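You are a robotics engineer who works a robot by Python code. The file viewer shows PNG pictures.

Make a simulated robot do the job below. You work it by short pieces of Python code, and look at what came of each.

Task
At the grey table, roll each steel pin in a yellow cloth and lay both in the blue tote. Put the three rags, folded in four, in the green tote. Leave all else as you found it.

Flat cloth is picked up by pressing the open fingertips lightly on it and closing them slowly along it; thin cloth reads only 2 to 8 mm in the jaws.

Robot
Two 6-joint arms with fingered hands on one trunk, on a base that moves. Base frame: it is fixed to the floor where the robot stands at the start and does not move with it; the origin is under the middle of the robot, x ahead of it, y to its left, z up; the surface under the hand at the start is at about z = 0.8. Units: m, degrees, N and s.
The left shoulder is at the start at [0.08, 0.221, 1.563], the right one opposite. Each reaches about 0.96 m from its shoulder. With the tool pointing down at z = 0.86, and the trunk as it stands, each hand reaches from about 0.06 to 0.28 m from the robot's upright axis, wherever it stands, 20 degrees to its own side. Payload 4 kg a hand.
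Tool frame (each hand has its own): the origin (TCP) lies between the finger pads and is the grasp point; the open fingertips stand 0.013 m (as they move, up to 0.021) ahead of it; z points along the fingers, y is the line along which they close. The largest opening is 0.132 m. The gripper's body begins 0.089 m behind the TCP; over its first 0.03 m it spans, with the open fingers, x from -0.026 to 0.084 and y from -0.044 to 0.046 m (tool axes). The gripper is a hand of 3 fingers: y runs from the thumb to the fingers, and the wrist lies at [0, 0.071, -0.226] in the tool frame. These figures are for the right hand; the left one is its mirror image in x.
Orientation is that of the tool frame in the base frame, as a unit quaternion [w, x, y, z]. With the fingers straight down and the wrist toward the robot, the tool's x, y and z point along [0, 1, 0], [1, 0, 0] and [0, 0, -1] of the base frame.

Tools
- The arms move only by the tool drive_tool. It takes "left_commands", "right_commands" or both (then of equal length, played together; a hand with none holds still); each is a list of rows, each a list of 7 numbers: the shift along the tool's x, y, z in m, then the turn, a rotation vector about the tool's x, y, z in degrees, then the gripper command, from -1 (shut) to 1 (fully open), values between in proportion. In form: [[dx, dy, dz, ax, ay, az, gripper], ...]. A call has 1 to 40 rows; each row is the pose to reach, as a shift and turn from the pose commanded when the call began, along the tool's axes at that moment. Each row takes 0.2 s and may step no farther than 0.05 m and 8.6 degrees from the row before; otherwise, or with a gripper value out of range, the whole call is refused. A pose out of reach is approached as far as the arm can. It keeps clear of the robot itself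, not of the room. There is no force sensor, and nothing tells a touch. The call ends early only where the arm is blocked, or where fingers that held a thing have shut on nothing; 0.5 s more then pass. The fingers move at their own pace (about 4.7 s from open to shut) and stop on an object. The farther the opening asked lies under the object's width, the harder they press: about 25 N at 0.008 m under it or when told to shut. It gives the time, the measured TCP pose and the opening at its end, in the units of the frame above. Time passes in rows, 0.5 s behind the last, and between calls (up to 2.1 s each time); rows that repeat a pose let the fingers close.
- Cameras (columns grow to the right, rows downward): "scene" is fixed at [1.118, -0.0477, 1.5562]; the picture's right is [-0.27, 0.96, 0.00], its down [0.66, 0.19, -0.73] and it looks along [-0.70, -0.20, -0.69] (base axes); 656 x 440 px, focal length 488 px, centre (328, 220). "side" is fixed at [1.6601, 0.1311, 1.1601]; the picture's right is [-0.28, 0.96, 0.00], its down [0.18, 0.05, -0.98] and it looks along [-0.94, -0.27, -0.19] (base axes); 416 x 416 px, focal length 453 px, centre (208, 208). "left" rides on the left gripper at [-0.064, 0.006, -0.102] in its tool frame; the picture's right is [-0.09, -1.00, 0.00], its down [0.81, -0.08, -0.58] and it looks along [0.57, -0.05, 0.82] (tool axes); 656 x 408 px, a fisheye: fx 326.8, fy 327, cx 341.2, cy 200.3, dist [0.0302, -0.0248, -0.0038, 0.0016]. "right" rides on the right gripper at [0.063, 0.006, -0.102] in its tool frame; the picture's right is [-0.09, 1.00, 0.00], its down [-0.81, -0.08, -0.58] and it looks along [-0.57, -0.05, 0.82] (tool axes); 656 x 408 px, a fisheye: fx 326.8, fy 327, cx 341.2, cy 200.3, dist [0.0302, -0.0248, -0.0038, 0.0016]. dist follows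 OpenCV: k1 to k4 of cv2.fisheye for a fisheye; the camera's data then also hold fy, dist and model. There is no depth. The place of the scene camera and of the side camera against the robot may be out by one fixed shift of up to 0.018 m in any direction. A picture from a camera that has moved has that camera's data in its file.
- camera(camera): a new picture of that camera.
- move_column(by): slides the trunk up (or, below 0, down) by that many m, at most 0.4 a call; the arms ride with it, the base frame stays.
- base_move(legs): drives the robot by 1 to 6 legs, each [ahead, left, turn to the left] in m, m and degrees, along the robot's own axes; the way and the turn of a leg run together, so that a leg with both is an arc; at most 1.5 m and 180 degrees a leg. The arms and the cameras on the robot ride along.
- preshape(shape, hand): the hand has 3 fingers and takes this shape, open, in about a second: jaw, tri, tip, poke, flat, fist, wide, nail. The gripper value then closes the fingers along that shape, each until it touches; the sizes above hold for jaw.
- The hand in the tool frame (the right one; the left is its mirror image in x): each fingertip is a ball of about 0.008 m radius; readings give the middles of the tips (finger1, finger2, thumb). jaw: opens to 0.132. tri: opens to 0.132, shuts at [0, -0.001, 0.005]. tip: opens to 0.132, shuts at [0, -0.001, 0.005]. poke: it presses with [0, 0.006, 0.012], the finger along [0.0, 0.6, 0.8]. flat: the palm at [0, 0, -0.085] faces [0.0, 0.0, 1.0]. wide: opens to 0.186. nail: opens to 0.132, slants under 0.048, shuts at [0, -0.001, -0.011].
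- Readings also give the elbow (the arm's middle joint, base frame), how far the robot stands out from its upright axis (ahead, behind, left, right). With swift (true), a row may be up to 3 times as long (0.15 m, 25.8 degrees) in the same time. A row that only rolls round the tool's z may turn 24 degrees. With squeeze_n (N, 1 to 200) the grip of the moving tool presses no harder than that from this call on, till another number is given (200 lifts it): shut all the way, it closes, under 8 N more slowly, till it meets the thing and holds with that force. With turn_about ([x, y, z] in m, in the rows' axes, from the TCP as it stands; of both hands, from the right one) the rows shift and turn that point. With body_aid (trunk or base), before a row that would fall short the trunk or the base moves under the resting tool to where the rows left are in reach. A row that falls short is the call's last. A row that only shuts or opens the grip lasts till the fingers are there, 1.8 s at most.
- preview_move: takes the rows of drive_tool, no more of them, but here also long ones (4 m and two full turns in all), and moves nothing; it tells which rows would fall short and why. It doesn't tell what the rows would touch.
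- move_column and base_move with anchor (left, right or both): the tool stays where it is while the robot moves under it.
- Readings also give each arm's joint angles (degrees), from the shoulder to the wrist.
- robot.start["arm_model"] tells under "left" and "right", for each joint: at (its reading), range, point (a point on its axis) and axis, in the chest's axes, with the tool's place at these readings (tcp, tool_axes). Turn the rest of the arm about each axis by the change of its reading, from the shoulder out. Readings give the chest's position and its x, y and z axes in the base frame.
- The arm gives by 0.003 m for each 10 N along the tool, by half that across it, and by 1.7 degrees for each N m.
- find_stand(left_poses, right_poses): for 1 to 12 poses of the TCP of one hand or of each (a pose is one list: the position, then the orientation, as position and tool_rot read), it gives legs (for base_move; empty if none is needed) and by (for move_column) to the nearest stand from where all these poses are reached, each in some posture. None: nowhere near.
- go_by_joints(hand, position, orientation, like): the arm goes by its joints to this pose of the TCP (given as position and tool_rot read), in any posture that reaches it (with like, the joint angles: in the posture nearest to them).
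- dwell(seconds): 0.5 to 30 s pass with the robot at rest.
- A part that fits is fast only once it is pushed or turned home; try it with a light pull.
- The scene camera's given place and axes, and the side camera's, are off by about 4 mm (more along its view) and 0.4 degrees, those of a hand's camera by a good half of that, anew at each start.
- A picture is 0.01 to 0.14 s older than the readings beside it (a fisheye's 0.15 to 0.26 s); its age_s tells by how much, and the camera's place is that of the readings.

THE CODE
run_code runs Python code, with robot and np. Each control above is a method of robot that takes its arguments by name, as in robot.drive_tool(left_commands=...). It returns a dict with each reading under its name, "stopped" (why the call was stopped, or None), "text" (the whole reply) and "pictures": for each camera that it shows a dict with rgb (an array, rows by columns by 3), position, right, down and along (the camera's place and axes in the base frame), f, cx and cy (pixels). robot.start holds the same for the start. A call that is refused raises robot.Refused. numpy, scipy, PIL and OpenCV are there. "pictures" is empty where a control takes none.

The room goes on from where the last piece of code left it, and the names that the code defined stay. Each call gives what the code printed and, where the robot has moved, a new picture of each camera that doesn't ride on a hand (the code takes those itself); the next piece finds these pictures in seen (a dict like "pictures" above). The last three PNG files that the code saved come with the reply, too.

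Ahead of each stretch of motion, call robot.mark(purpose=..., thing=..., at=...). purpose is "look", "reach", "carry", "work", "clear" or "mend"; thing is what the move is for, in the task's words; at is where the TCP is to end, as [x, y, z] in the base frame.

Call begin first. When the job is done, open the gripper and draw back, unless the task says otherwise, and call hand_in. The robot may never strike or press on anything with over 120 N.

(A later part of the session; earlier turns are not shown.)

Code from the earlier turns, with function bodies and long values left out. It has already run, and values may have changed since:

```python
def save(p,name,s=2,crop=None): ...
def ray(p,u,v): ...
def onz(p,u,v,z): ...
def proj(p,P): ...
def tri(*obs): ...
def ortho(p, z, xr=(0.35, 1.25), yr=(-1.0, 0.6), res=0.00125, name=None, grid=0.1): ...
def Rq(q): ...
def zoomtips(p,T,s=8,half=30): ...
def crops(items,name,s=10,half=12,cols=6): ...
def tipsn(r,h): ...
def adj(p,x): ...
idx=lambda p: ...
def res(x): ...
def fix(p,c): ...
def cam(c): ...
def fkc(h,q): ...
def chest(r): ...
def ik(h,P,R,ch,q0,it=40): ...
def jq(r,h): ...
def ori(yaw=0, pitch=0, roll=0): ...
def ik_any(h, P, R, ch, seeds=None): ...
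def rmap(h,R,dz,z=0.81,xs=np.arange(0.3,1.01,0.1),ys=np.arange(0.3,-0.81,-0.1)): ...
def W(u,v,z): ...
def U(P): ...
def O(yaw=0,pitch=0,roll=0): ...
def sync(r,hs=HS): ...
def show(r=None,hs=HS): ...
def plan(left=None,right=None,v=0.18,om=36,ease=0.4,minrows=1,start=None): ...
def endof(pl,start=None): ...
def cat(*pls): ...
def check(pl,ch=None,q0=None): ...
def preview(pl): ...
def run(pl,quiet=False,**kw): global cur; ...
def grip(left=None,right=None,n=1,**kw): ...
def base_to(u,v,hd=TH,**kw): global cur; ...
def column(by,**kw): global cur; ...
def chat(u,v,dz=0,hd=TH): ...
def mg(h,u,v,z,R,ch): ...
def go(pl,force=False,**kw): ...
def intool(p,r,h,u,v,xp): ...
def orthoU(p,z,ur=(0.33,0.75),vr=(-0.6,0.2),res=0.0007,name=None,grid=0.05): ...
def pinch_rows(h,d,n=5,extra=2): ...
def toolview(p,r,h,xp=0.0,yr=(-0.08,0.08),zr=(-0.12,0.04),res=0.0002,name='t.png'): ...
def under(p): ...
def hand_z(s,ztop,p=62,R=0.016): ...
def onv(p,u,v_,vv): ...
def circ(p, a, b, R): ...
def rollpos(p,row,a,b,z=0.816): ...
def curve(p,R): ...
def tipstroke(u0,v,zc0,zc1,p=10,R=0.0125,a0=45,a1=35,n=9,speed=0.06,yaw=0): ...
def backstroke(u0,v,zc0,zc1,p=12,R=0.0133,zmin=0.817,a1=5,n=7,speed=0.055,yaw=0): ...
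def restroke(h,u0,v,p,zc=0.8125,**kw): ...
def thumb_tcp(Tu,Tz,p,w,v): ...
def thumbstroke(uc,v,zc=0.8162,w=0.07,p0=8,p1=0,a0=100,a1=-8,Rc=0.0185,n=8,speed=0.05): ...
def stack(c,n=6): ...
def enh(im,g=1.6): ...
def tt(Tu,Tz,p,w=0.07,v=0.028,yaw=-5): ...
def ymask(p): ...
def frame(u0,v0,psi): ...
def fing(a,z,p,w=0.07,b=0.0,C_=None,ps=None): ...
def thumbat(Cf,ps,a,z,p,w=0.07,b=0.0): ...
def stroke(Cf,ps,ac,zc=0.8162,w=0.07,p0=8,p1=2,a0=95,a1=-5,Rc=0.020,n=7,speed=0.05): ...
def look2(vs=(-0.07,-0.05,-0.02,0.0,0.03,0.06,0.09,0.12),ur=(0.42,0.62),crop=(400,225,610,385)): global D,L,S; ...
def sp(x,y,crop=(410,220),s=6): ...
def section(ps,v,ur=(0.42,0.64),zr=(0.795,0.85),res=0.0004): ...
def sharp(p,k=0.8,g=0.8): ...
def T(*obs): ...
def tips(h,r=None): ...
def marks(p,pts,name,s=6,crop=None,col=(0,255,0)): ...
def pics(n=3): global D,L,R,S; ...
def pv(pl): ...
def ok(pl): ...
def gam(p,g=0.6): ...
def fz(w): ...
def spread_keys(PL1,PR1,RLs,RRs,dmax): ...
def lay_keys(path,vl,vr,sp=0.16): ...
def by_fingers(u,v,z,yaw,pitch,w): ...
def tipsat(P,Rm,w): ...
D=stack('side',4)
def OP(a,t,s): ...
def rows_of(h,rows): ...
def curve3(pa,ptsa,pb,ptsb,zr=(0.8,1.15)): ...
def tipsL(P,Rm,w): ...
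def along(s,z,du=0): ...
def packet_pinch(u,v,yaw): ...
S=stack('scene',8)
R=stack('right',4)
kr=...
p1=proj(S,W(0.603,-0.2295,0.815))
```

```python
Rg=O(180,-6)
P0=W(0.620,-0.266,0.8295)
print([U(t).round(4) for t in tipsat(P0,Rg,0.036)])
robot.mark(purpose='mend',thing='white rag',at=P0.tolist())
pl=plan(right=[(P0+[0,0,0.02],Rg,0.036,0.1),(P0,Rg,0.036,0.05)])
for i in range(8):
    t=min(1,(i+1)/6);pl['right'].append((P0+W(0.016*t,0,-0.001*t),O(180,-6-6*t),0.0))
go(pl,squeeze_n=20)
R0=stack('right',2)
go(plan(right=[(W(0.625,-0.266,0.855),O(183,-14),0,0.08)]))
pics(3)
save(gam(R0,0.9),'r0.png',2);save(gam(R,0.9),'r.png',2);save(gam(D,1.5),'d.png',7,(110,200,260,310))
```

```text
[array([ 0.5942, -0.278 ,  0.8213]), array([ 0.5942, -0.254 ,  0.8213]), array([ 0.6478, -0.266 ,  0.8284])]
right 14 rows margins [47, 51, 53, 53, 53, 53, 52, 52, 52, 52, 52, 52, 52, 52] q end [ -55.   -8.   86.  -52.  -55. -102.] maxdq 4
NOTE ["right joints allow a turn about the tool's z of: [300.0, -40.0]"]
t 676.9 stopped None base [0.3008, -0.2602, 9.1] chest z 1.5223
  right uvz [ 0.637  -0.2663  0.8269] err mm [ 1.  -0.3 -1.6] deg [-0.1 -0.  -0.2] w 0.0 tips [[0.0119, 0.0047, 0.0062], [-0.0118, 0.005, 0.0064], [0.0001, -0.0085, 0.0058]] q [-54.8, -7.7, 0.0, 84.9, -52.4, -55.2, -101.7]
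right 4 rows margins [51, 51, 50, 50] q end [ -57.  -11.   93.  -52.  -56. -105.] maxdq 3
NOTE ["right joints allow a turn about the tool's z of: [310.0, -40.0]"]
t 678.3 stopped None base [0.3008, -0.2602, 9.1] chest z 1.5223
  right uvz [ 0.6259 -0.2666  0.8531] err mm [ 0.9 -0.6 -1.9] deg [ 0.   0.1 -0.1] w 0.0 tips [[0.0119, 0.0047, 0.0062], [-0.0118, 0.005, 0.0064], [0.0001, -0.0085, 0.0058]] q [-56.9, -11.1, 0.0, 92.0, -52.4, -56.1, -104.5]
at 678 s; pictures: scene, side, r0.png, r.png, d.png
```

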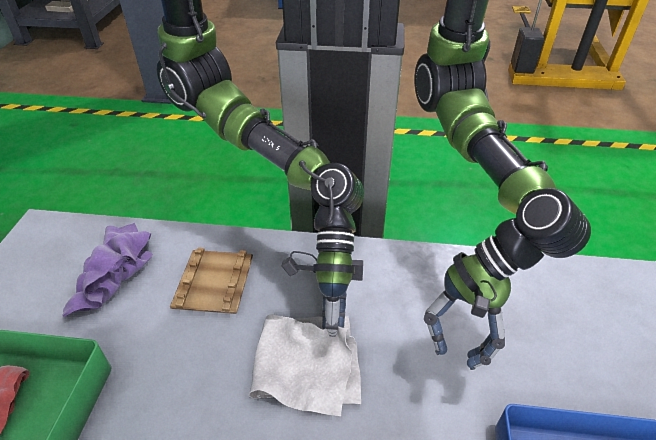

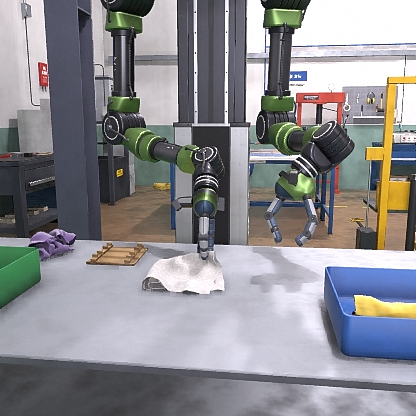

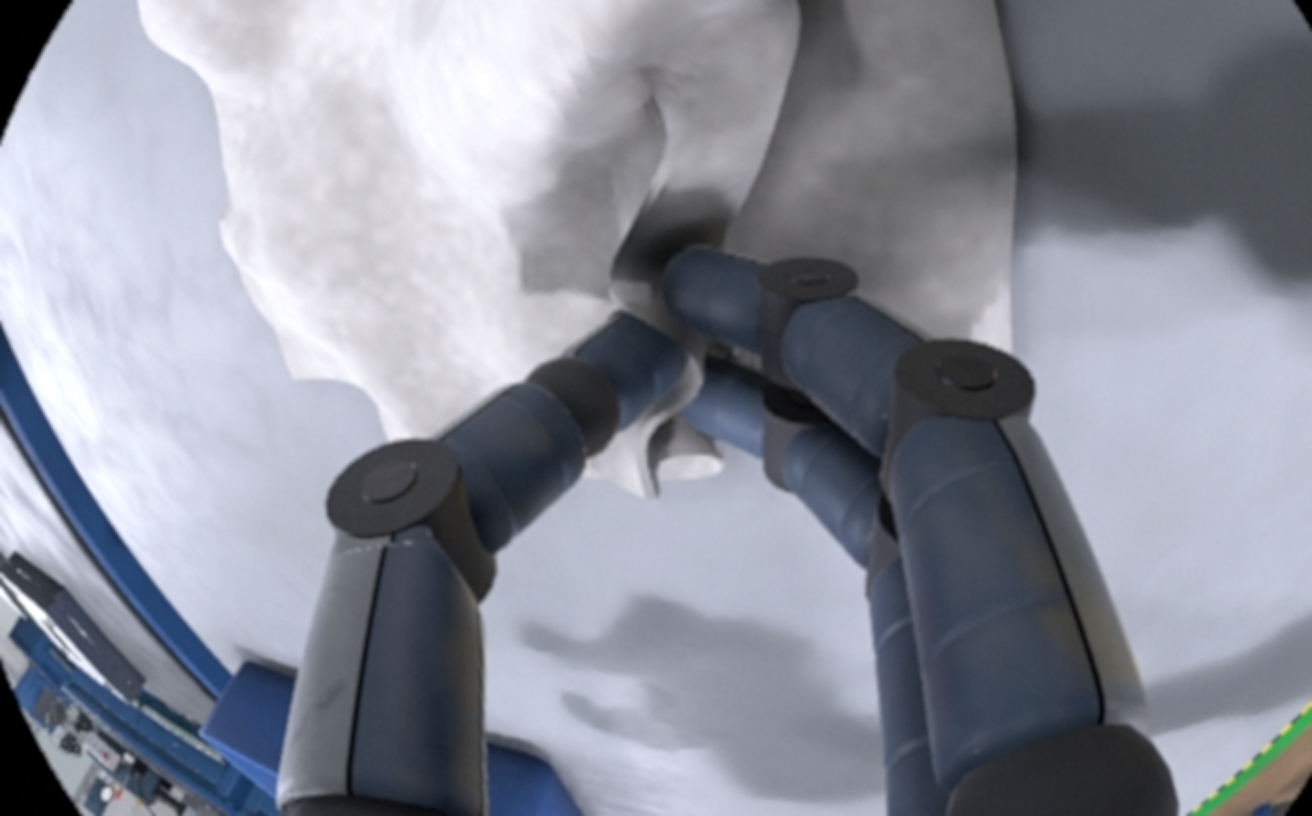

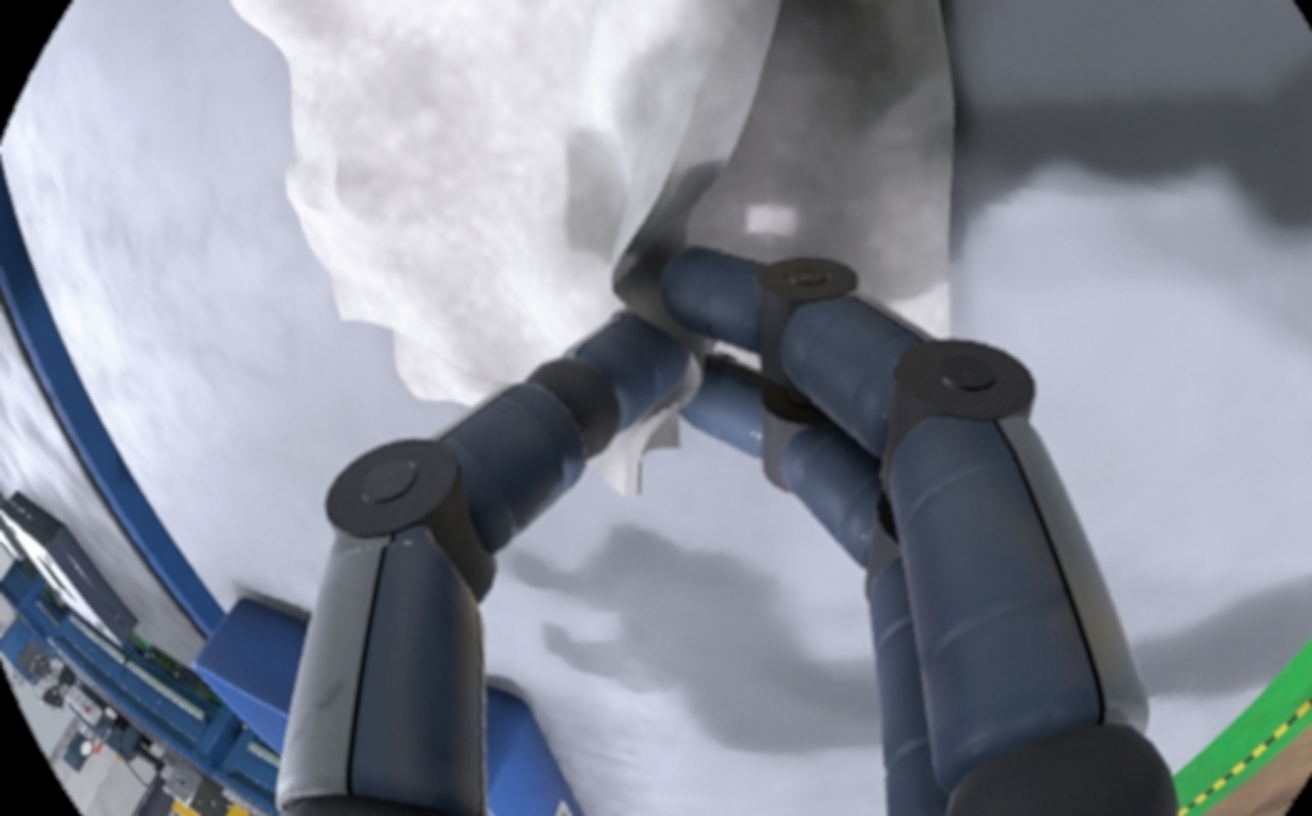

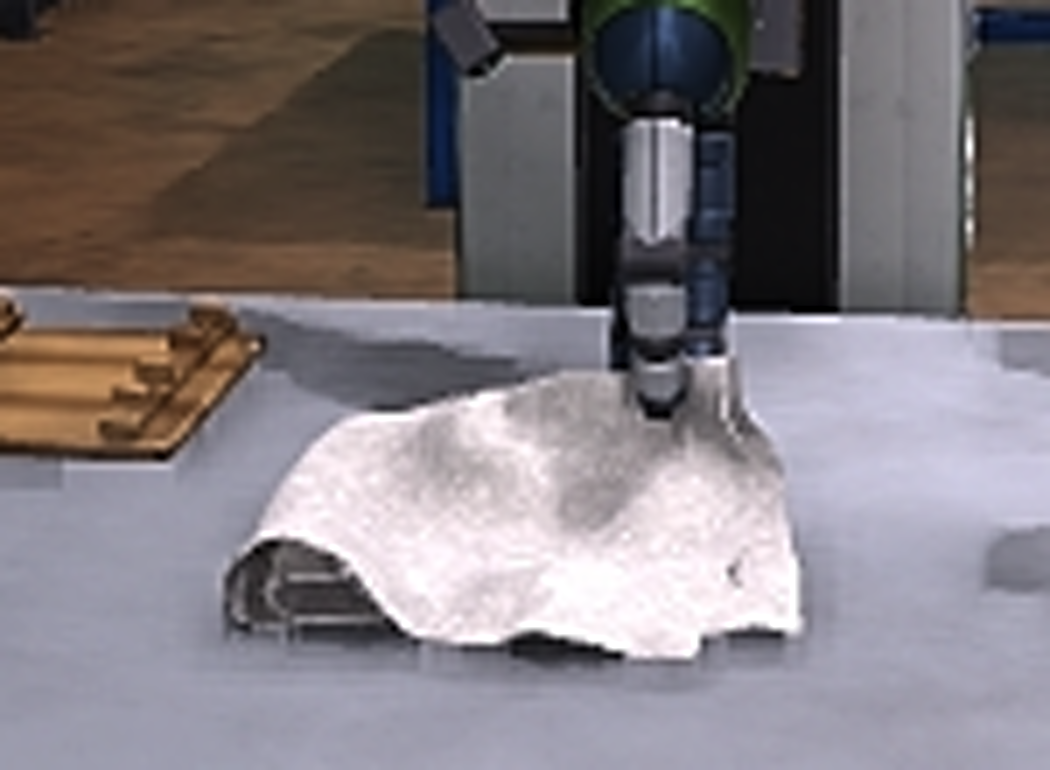

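```python
kr=[(W(0.607,-0.258,0.853),O(191,-16),0,0.07),(W(0.594,-0.258,0.834),O(197,-20),0,0.06)]
robot.mark(purpose='mend',thing='white rag',at=kr[-1][0].tolist())
go(plan(right=kr,om=20))
pics(3)
save(gam(R,0.9),'r.png',2);orthoU(dict(S,rgb=gam(S,1.5)),0.812,(0.52,0.80),(-0.46,-0.16),0.0003,'o.png',grid=0.02);save(gam(D,1.5),'d.png',7,(110,200,260,310))
```

```text
right 6 rows margins [49, 48, 47, 45, 44, 44] q end [-62. -16.  91. -63. -44. -98.] maxdq 4
NOTE ["right joints allow a turn about the tool's z of: [300.0, -30.0]"]
t 680.0 stopped None base [0.3008, -0.2602, 9.1] chest z 1.5223
  right uvz [ 0.5948 -0.2578  0.8323] err mm [ 0.8  0.2 -1.7] deg [-0.1  0.2 -0.2] w 0.0 tips [[0.0115, 0.0045, 0.006], [-0.0118, 0.005, 0.0064], [0.0001, -0.0085, 0.0058]] q [-62.4, -15.9, 0.0, 90.0, -63.0, -44.5, -97.9]
at 680 s; pictures: scene, side, r.png, o.png, d.png
```

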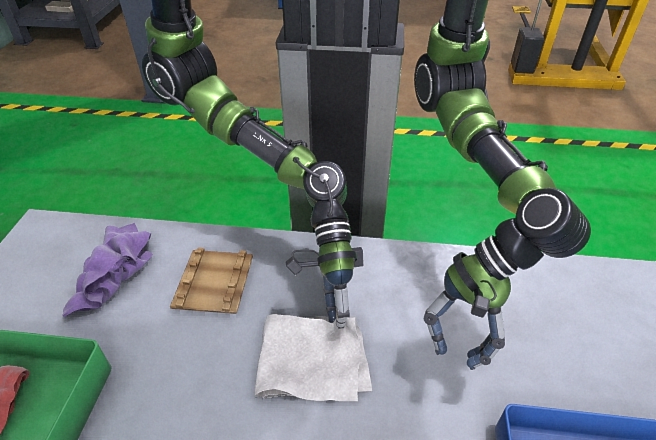

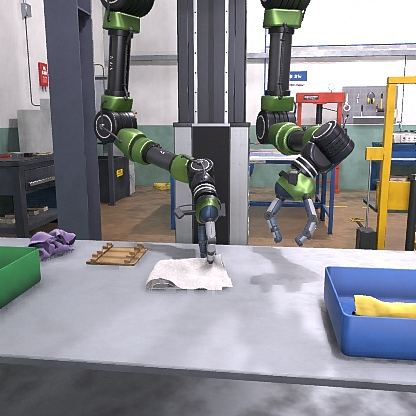

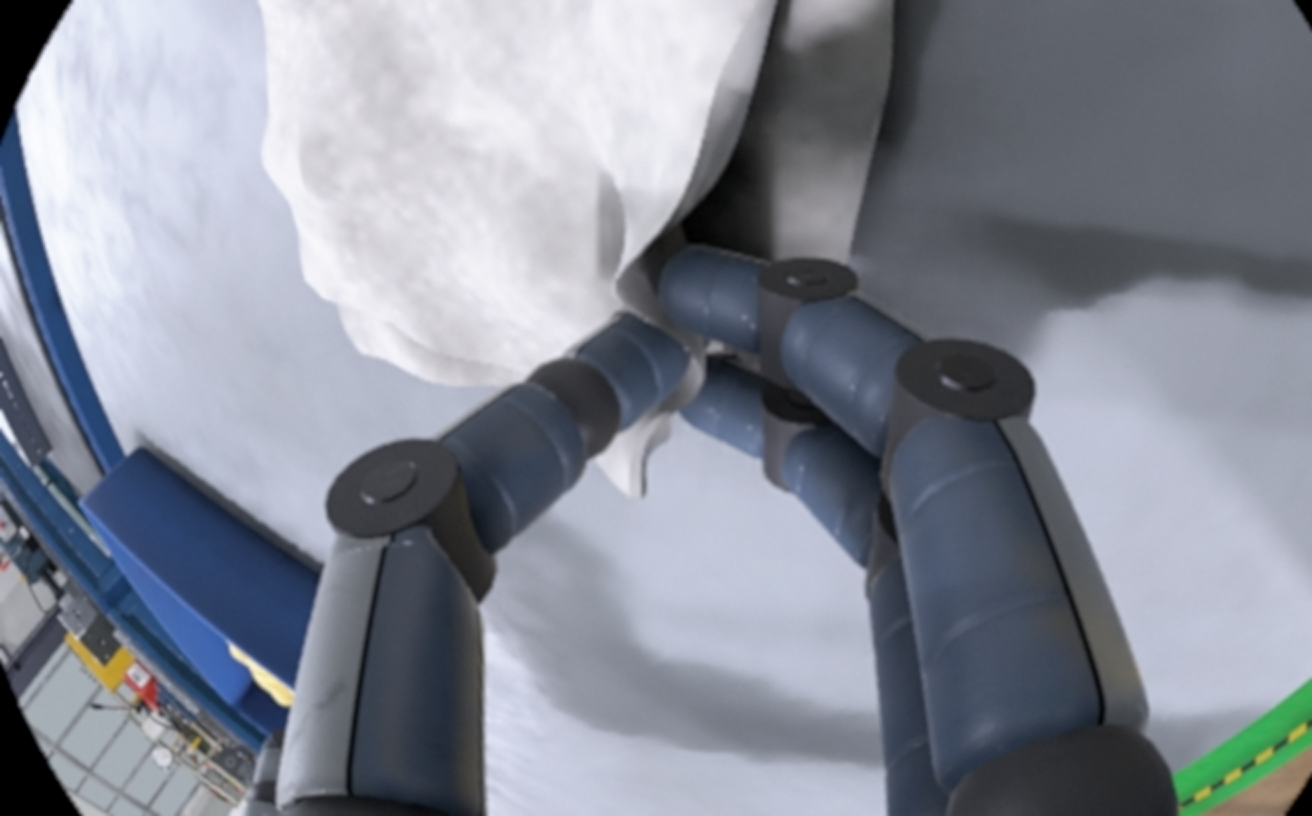

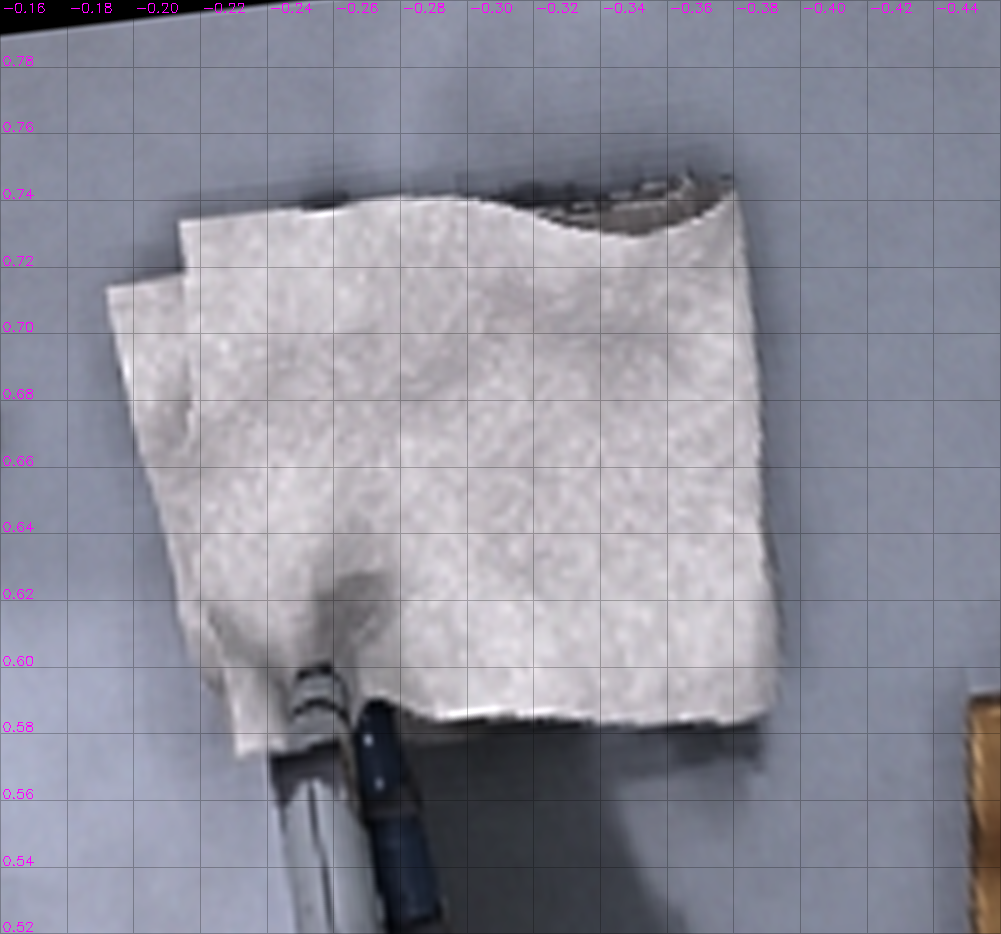

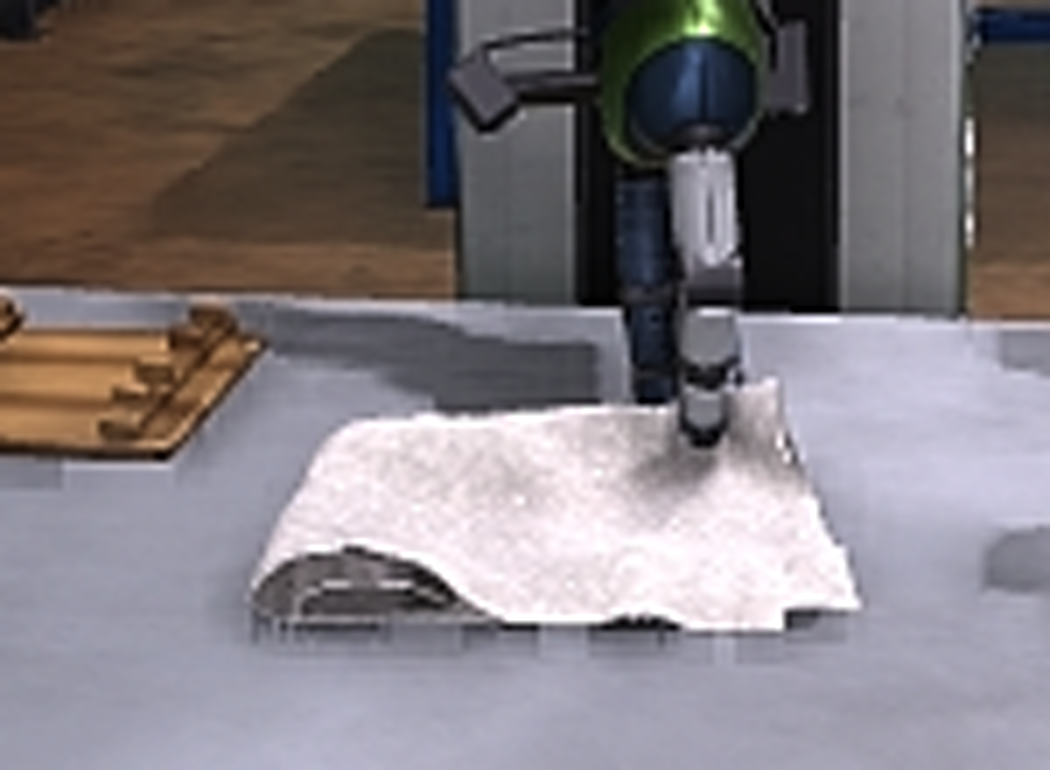

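```python
kr=[(W(0.594,-0.256,0.872),O(198,-22),0,0.1),(W(0.578,-0.25,0.858),O(201,-22),0,0.08),(W(0.568,-0.249,0.833),O(203,-20),0,0.08)]
robot.mark(purpose='mend',thing='white rag',at=kr[-1][0].tolist())
go(plan(right=kr,om=20))
pics(3)
save(gam(R,0.9),'r.png',2);orthoU(dict(S,rgb=gam(S,1.5)),0.812,(0.50,0.78),(-0.44,-0.14),0.0003,'o.png',grid=0.02);save(gam(D,1.5),'d.png',7,(110,200,260,310))
```

```text
right 7 rows margins [44, 44, 43, 41, 40, 40, 40] q end [-66. -18.  92. -63. -42. -99.] maxdq 4
NOTE ["right joints allow a turn about the tool's z of: [310.0, -20.0]"]
t 682.0 stopped None base [0.3008, -0.2602, 9.1] chest z 1.5223
  right uvz [ 0.5691 -0.2493  0.8311] err mm [ 1.1 -0.3 -1.9] deg [-0.2 -0.  -0.2] w 0.0 tips [[0.0115, 0.0045, 0.006], [-0.0118, 0.005, 0.0064], [0.0001, -0.0085, 0.0058]] q [-66.3, -17.8, 0.0, 91.1, -63.5, -42.4, -98.4]
at 682 s; pictures: scene, side, r.png, o.png, d.png
```

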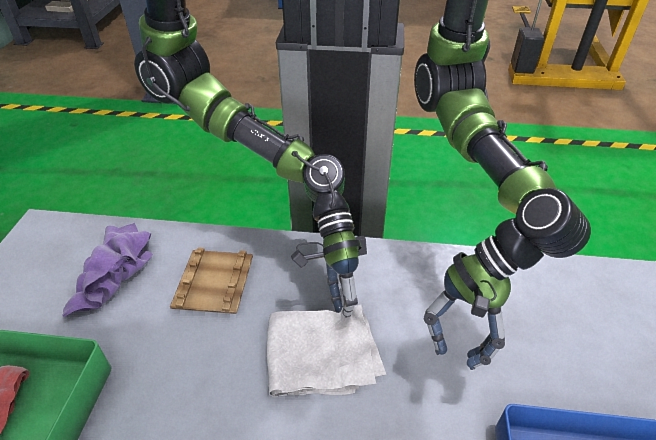

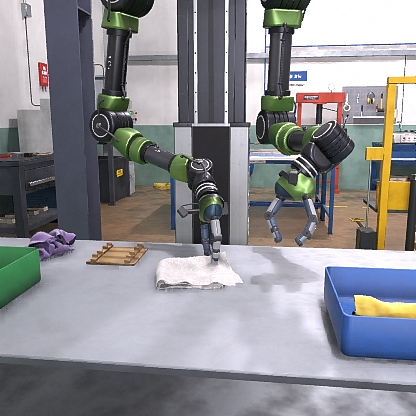

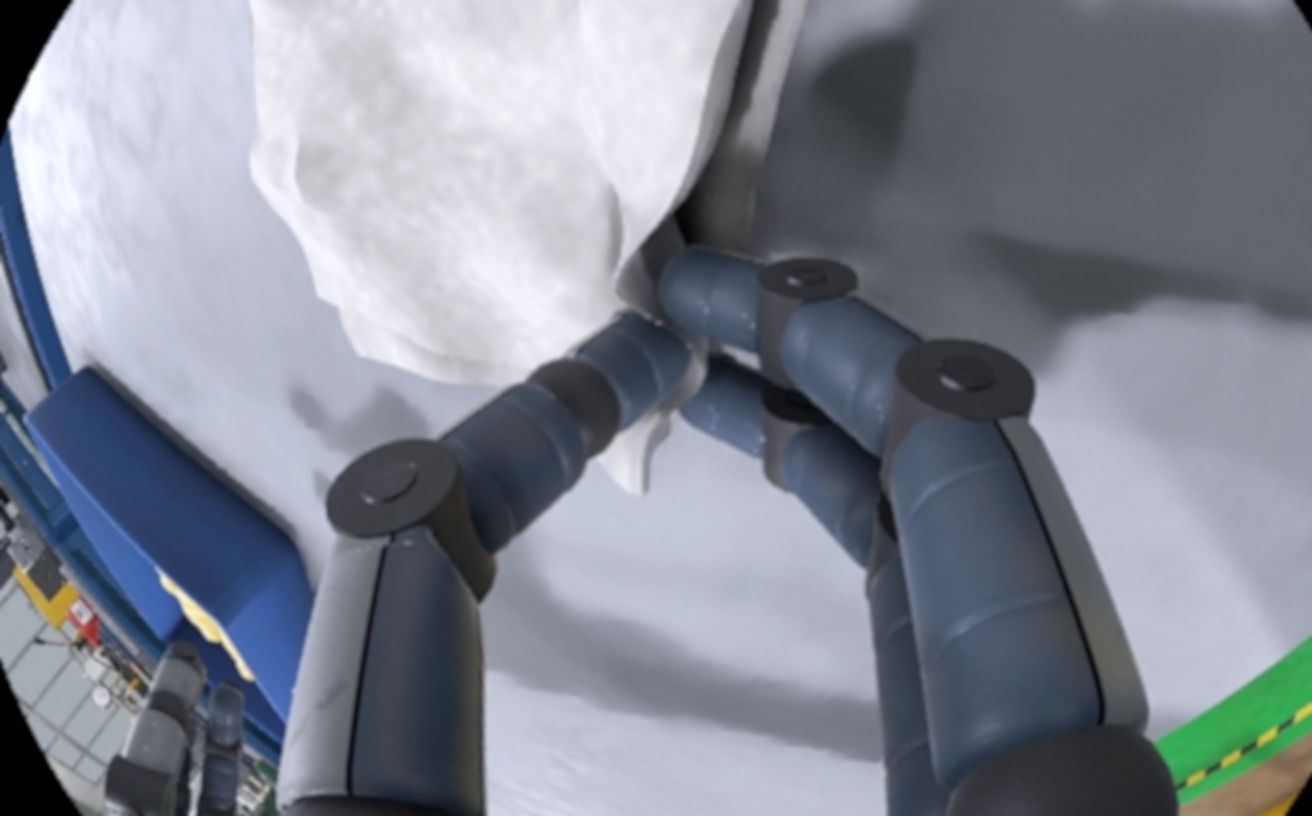

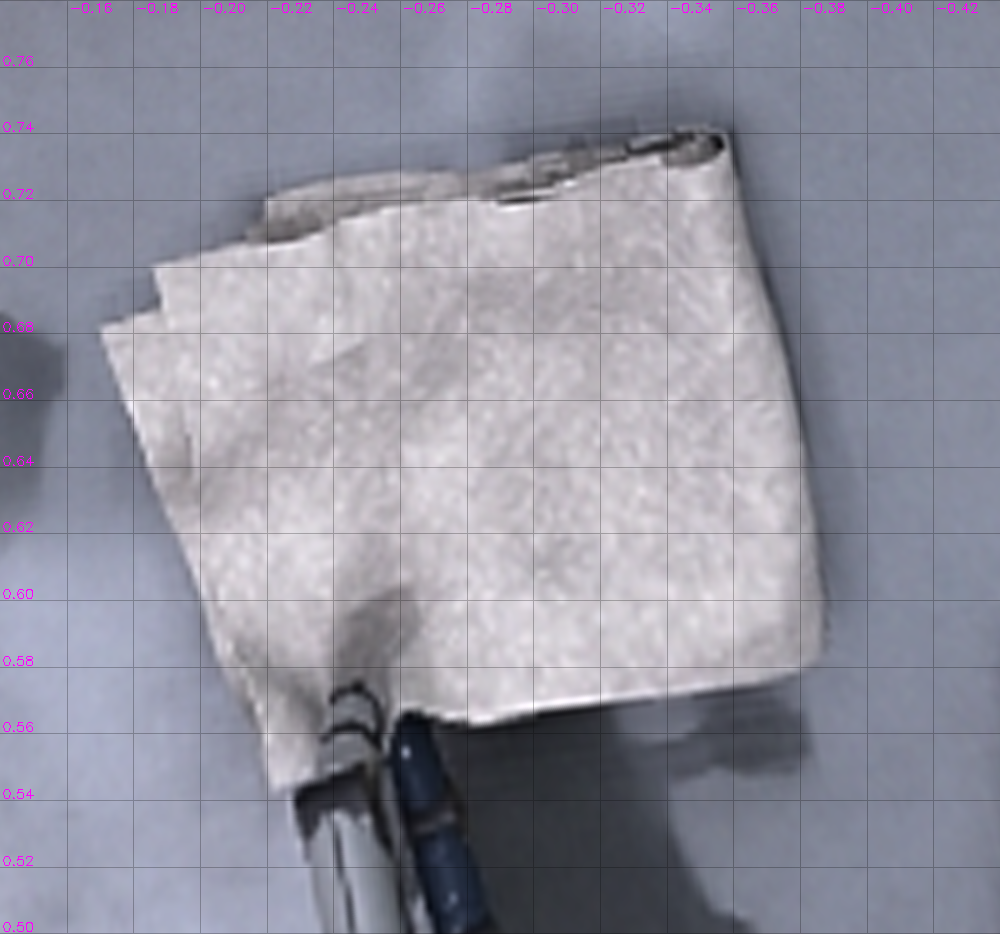

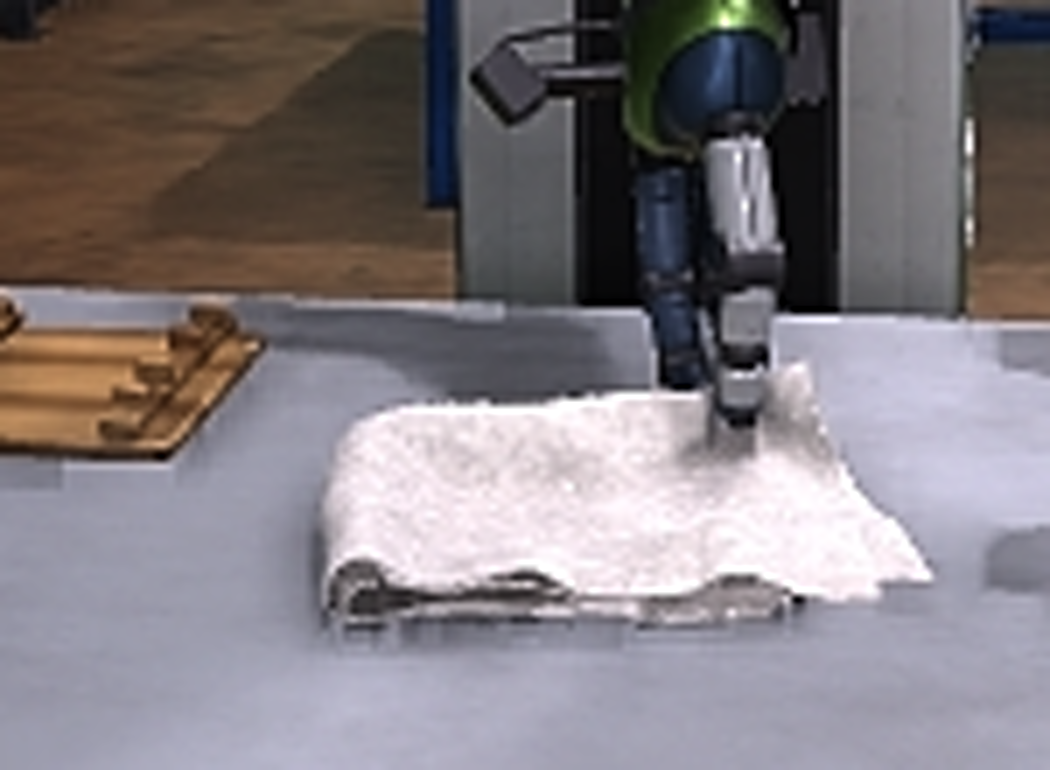

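```python
kr=[(W(0.588,-0.262,0.872),O(199,-22),0,0.1),(W(0.61,-0.275,0.872),O(192,-22),0,0.08),(W(0.604,-0.272,0.85),O(192,-22),0,0.07),(W(0.594,-0.266,0.833),O(194,-20),0,0.07)]
robot.mark(purpose='mend',thing='white rag',at=kr[-1][0].tolist())
go(plan(right=kr,om=20))
pics(3)
save(gam(R,0.9),'r.png',2);orthoU(dict(S,rgb=gam(S,1.5)),0.812,(0.50,0.78),(-0.44,-0.14),0.0003,'o.png',grid=0.02);save(gam(D,1.5),'d.png',7,(110,200,260,310))
```

```text
right 10 rows margins [40, 41, 42, 44, 46, 46, 45, 44, 44, 44] q end [-63. -17.  91. -63. -47. -96.] maxdq 4
NOTE ["right joints allow a turn about the tool's z of: [300.0, -30.0]"]
t 684.6 stopped None base [0.3008, -0.2602, 9.1] chest z 1.5223
  right uvz [ 0.5945 -0.2666  0.8312] err mm [ 0.5 -0.6 -1.8] deg [-0.3 -0.  -0.1] w 0.0 tips [[0.0115, 0.0045, 0.006], [-0.0118, 0.005, 0.0064], [0.0001, -0.0085, 0.0058]] q [-62.8, -16.2, 0.0, 89.9, -64.1, -47.3, -95.5]
at 685 s; pictures: scene, side, r.png, o.png, d.png
```

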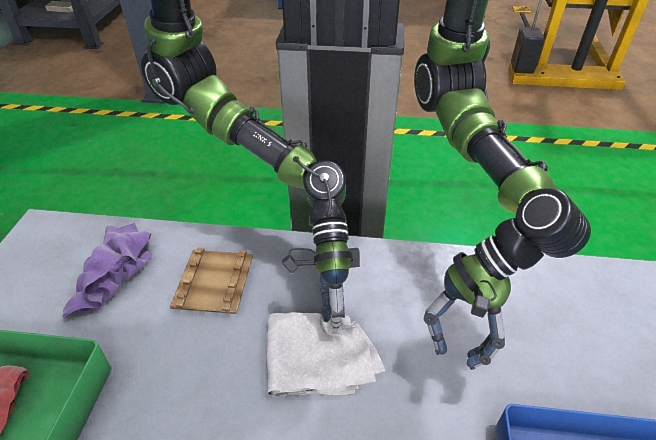

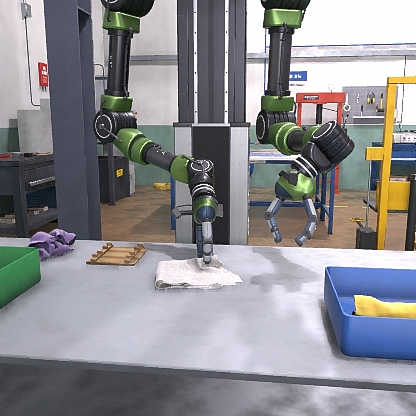

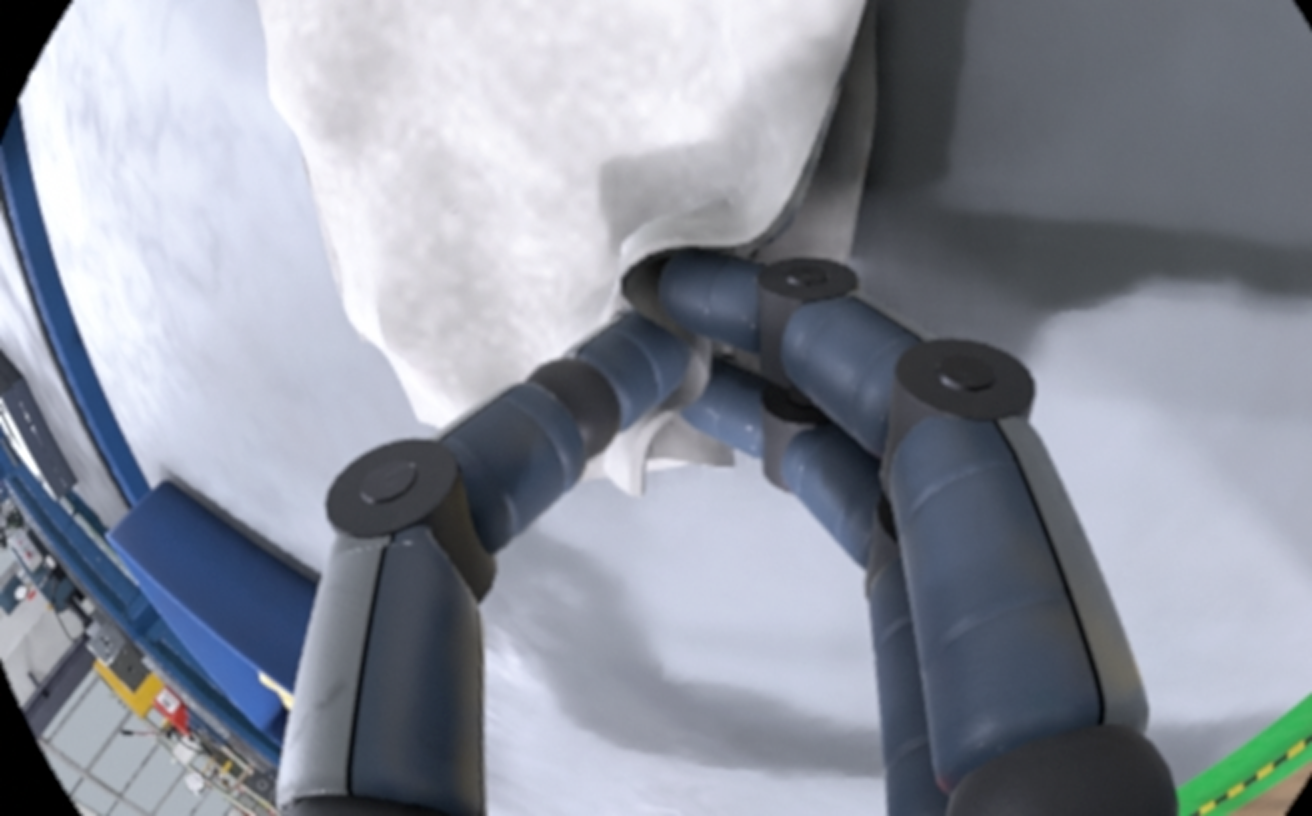

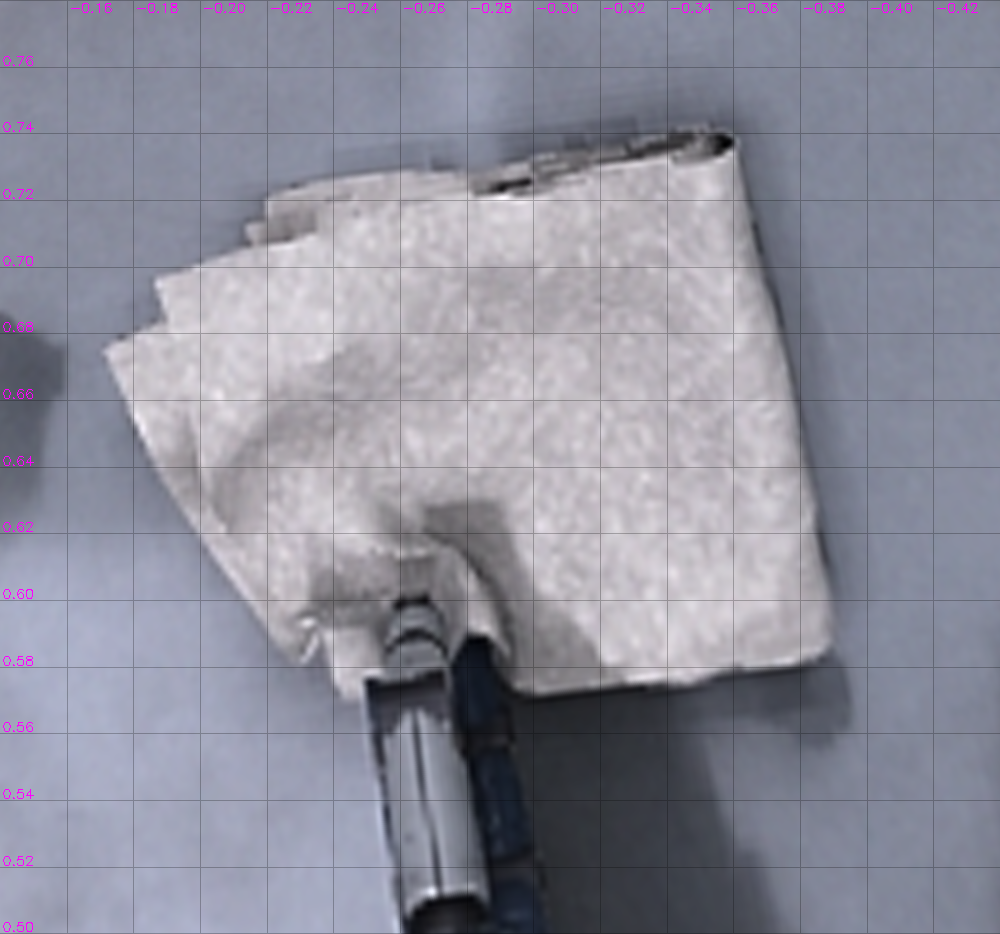

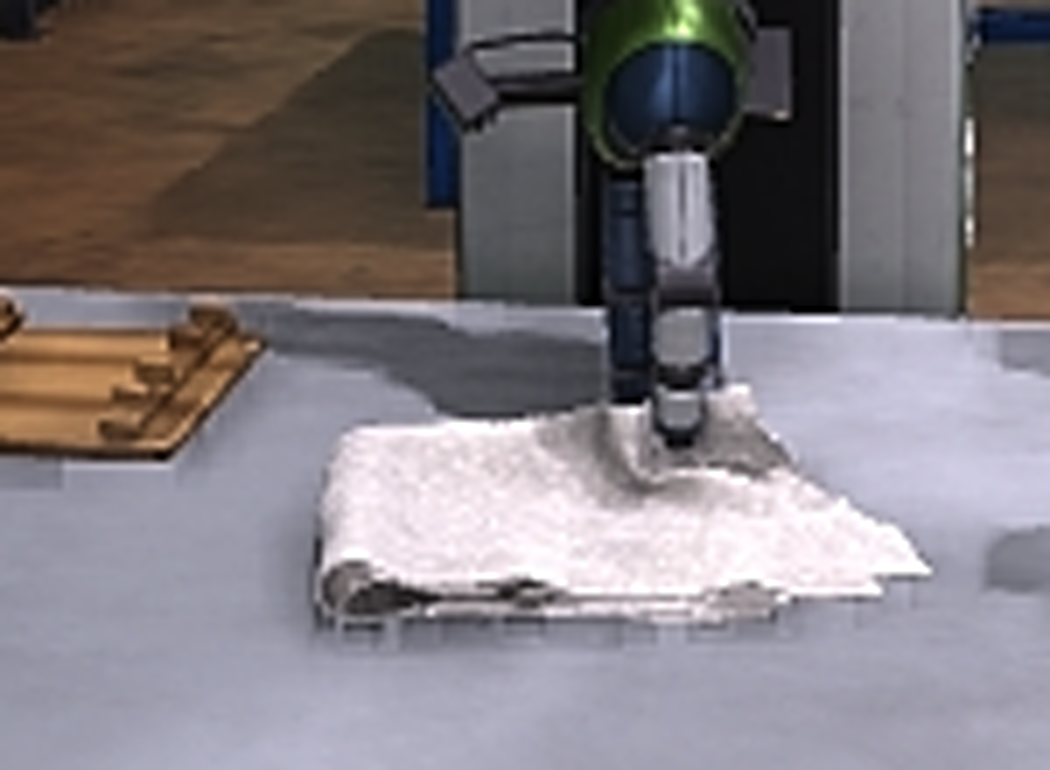

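```python
for px,z in (((367,231),0.808),((325,230),0.808),((319,246),0.835),((427,127),0.808),((437,60),0.808),((437,0),0.808),((410,70),0.82),((432,5),0.825)): print(px,U(onz(R,*px,z)).round(3))
save(gam(stack('right',8),0.9),'r.png',7,(270,110,450,260));save(gam(stack('scene',8),1.4),'s.png',9,(300,295,395,400))
```

```text
(367, 231) [ 0.583 -0.226  0.808]
(325, 230) [ 0.605 -0.216  0.808]
(319, 246) [ 0.599 -0.234  0.835]
(427, 127) [ 0.571 -0.287  0.808]
(437, 60) [ 0.574 -0.313  0.808]
(437, 0) [ 0.579 -0.334  0.808]
(410, 70) [ 0.581 -0.31   0.82 ]
(432, 5) [ 0.579 -0.333  0.825]
at 685 s; pictures: r.png, s.png
```

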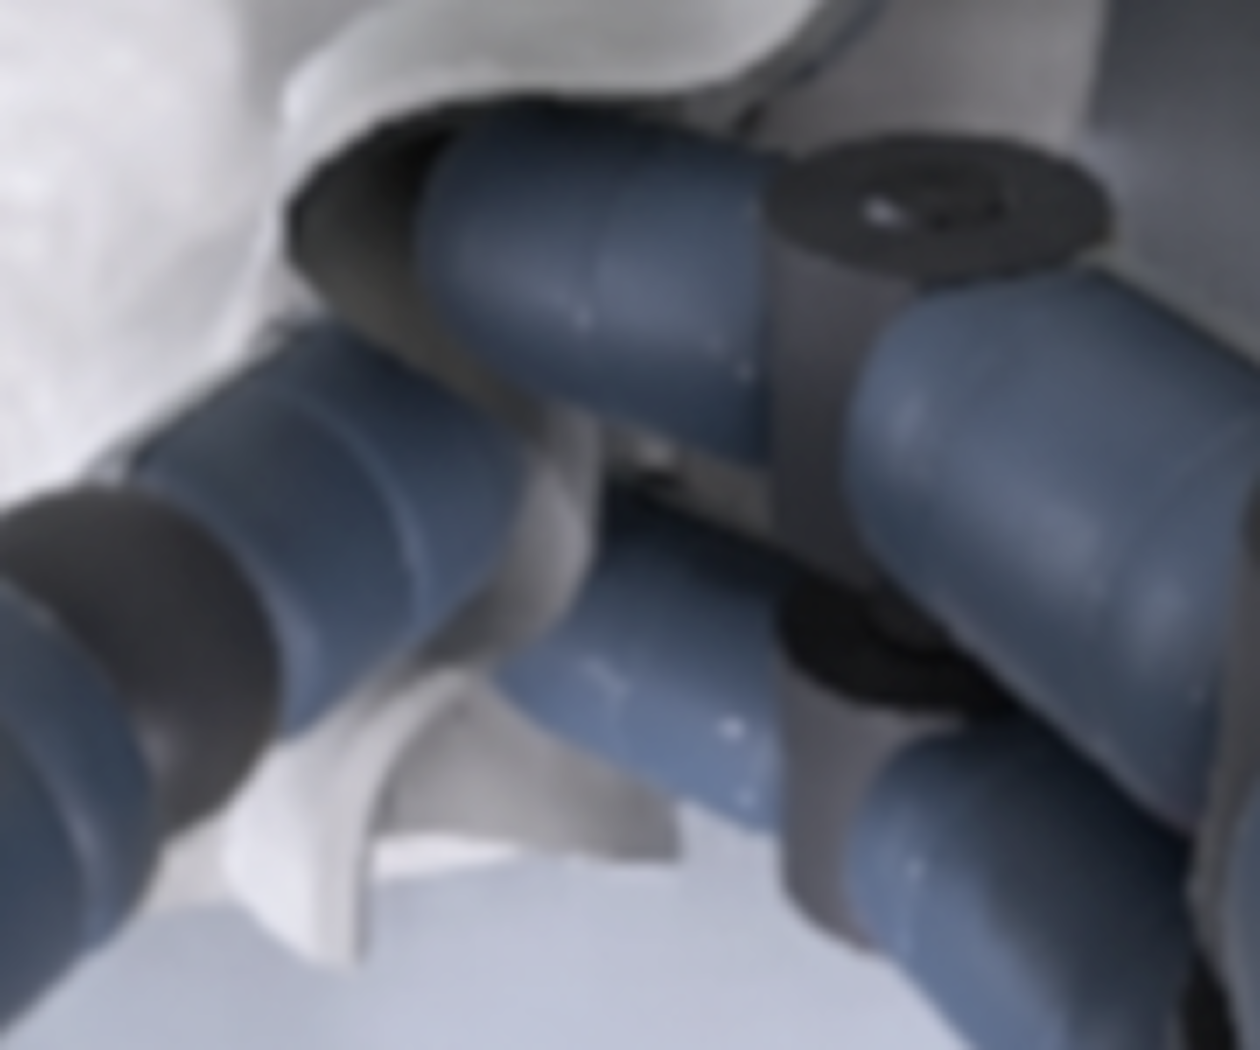

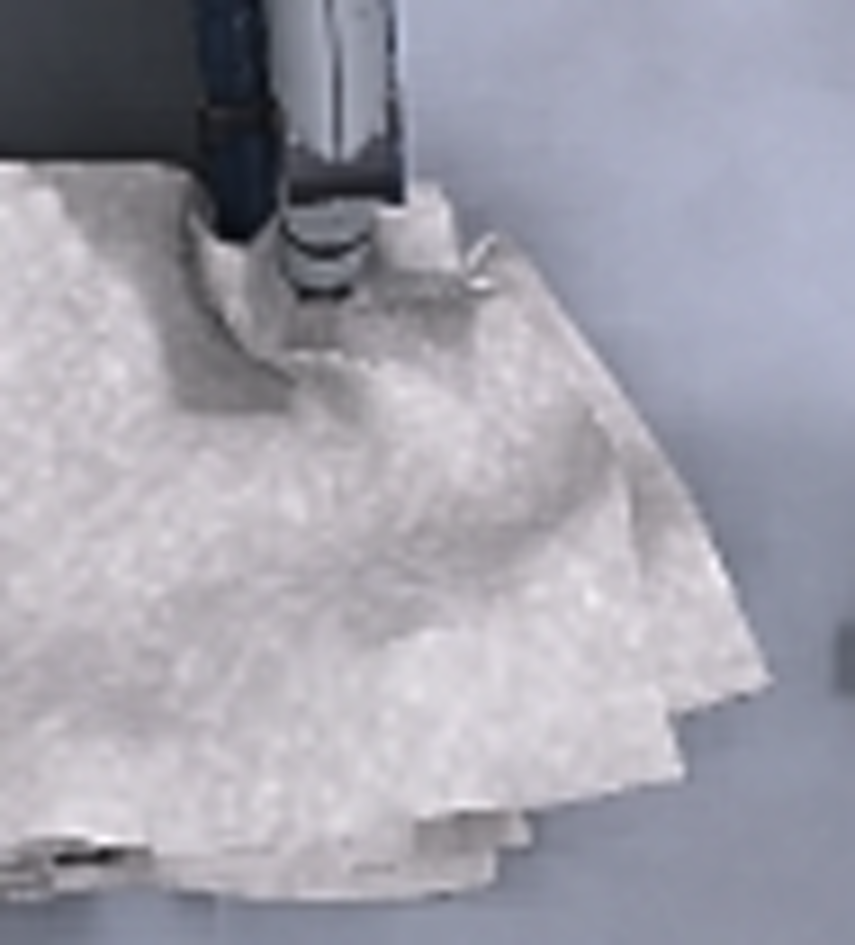

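```python
kr=[(W(0.574,-0.254,0.832),O(200,-20),0,0.06),(W(0.56,-0.259,0.833),O(200,-16),0.03,0.015),(W(0.548,-0.266,0.85),O(198,-12),0.04,0.05),(W(0.575,-0.30,0.878),O(193,-6),0.045,0.1)]
robot.mark(purpose='mend',thing='white rag',at=kr[-1][0].tolist())
go(plan(right=kr,om=25))
pics(4)
save(gam(R,0.9),'r.png',2);orthoU(dict(S,rgb=gam(S,1.5)),0.812,(0.50,0.78),(-0.44,-0.14),0.0003,'o.png',grid=0.02);save(gam(D,1.5),'d.png',7,(110,200,260,310))
```

```text
right 14 rows margins [43, 42, 41, 40, 40, 40, 41, 40, 40, 40, 42, 43, 41, 40] q end [ -54.  -20.  106.  -36.  -54. -125.] maxdq 6
NOTE ["right joints allow a turn about the tool's z of: [100.0, -30.0]"]
t 688.0 stopped None base [0.3008, -0.2602, 9.1] chest z 1.5223
  right uvz [ 0.5756 -0.3002  0.8769] err mm [ 0.6 -0.2 -1.1] deg [-0.   0.2 -0. ] w 0.0436 tips [[0.0117, 0.0301, 0.0067], [-0.0124, 0.0303, 0.0065], [-0.0001, -0.0319, 0.0039]] q [-54.5, -19.8, 0.0, 105.7, -36.2, -54.4, -124.8]
at 688 s; pictures: scene, side, r.png, o.png, d.png
```

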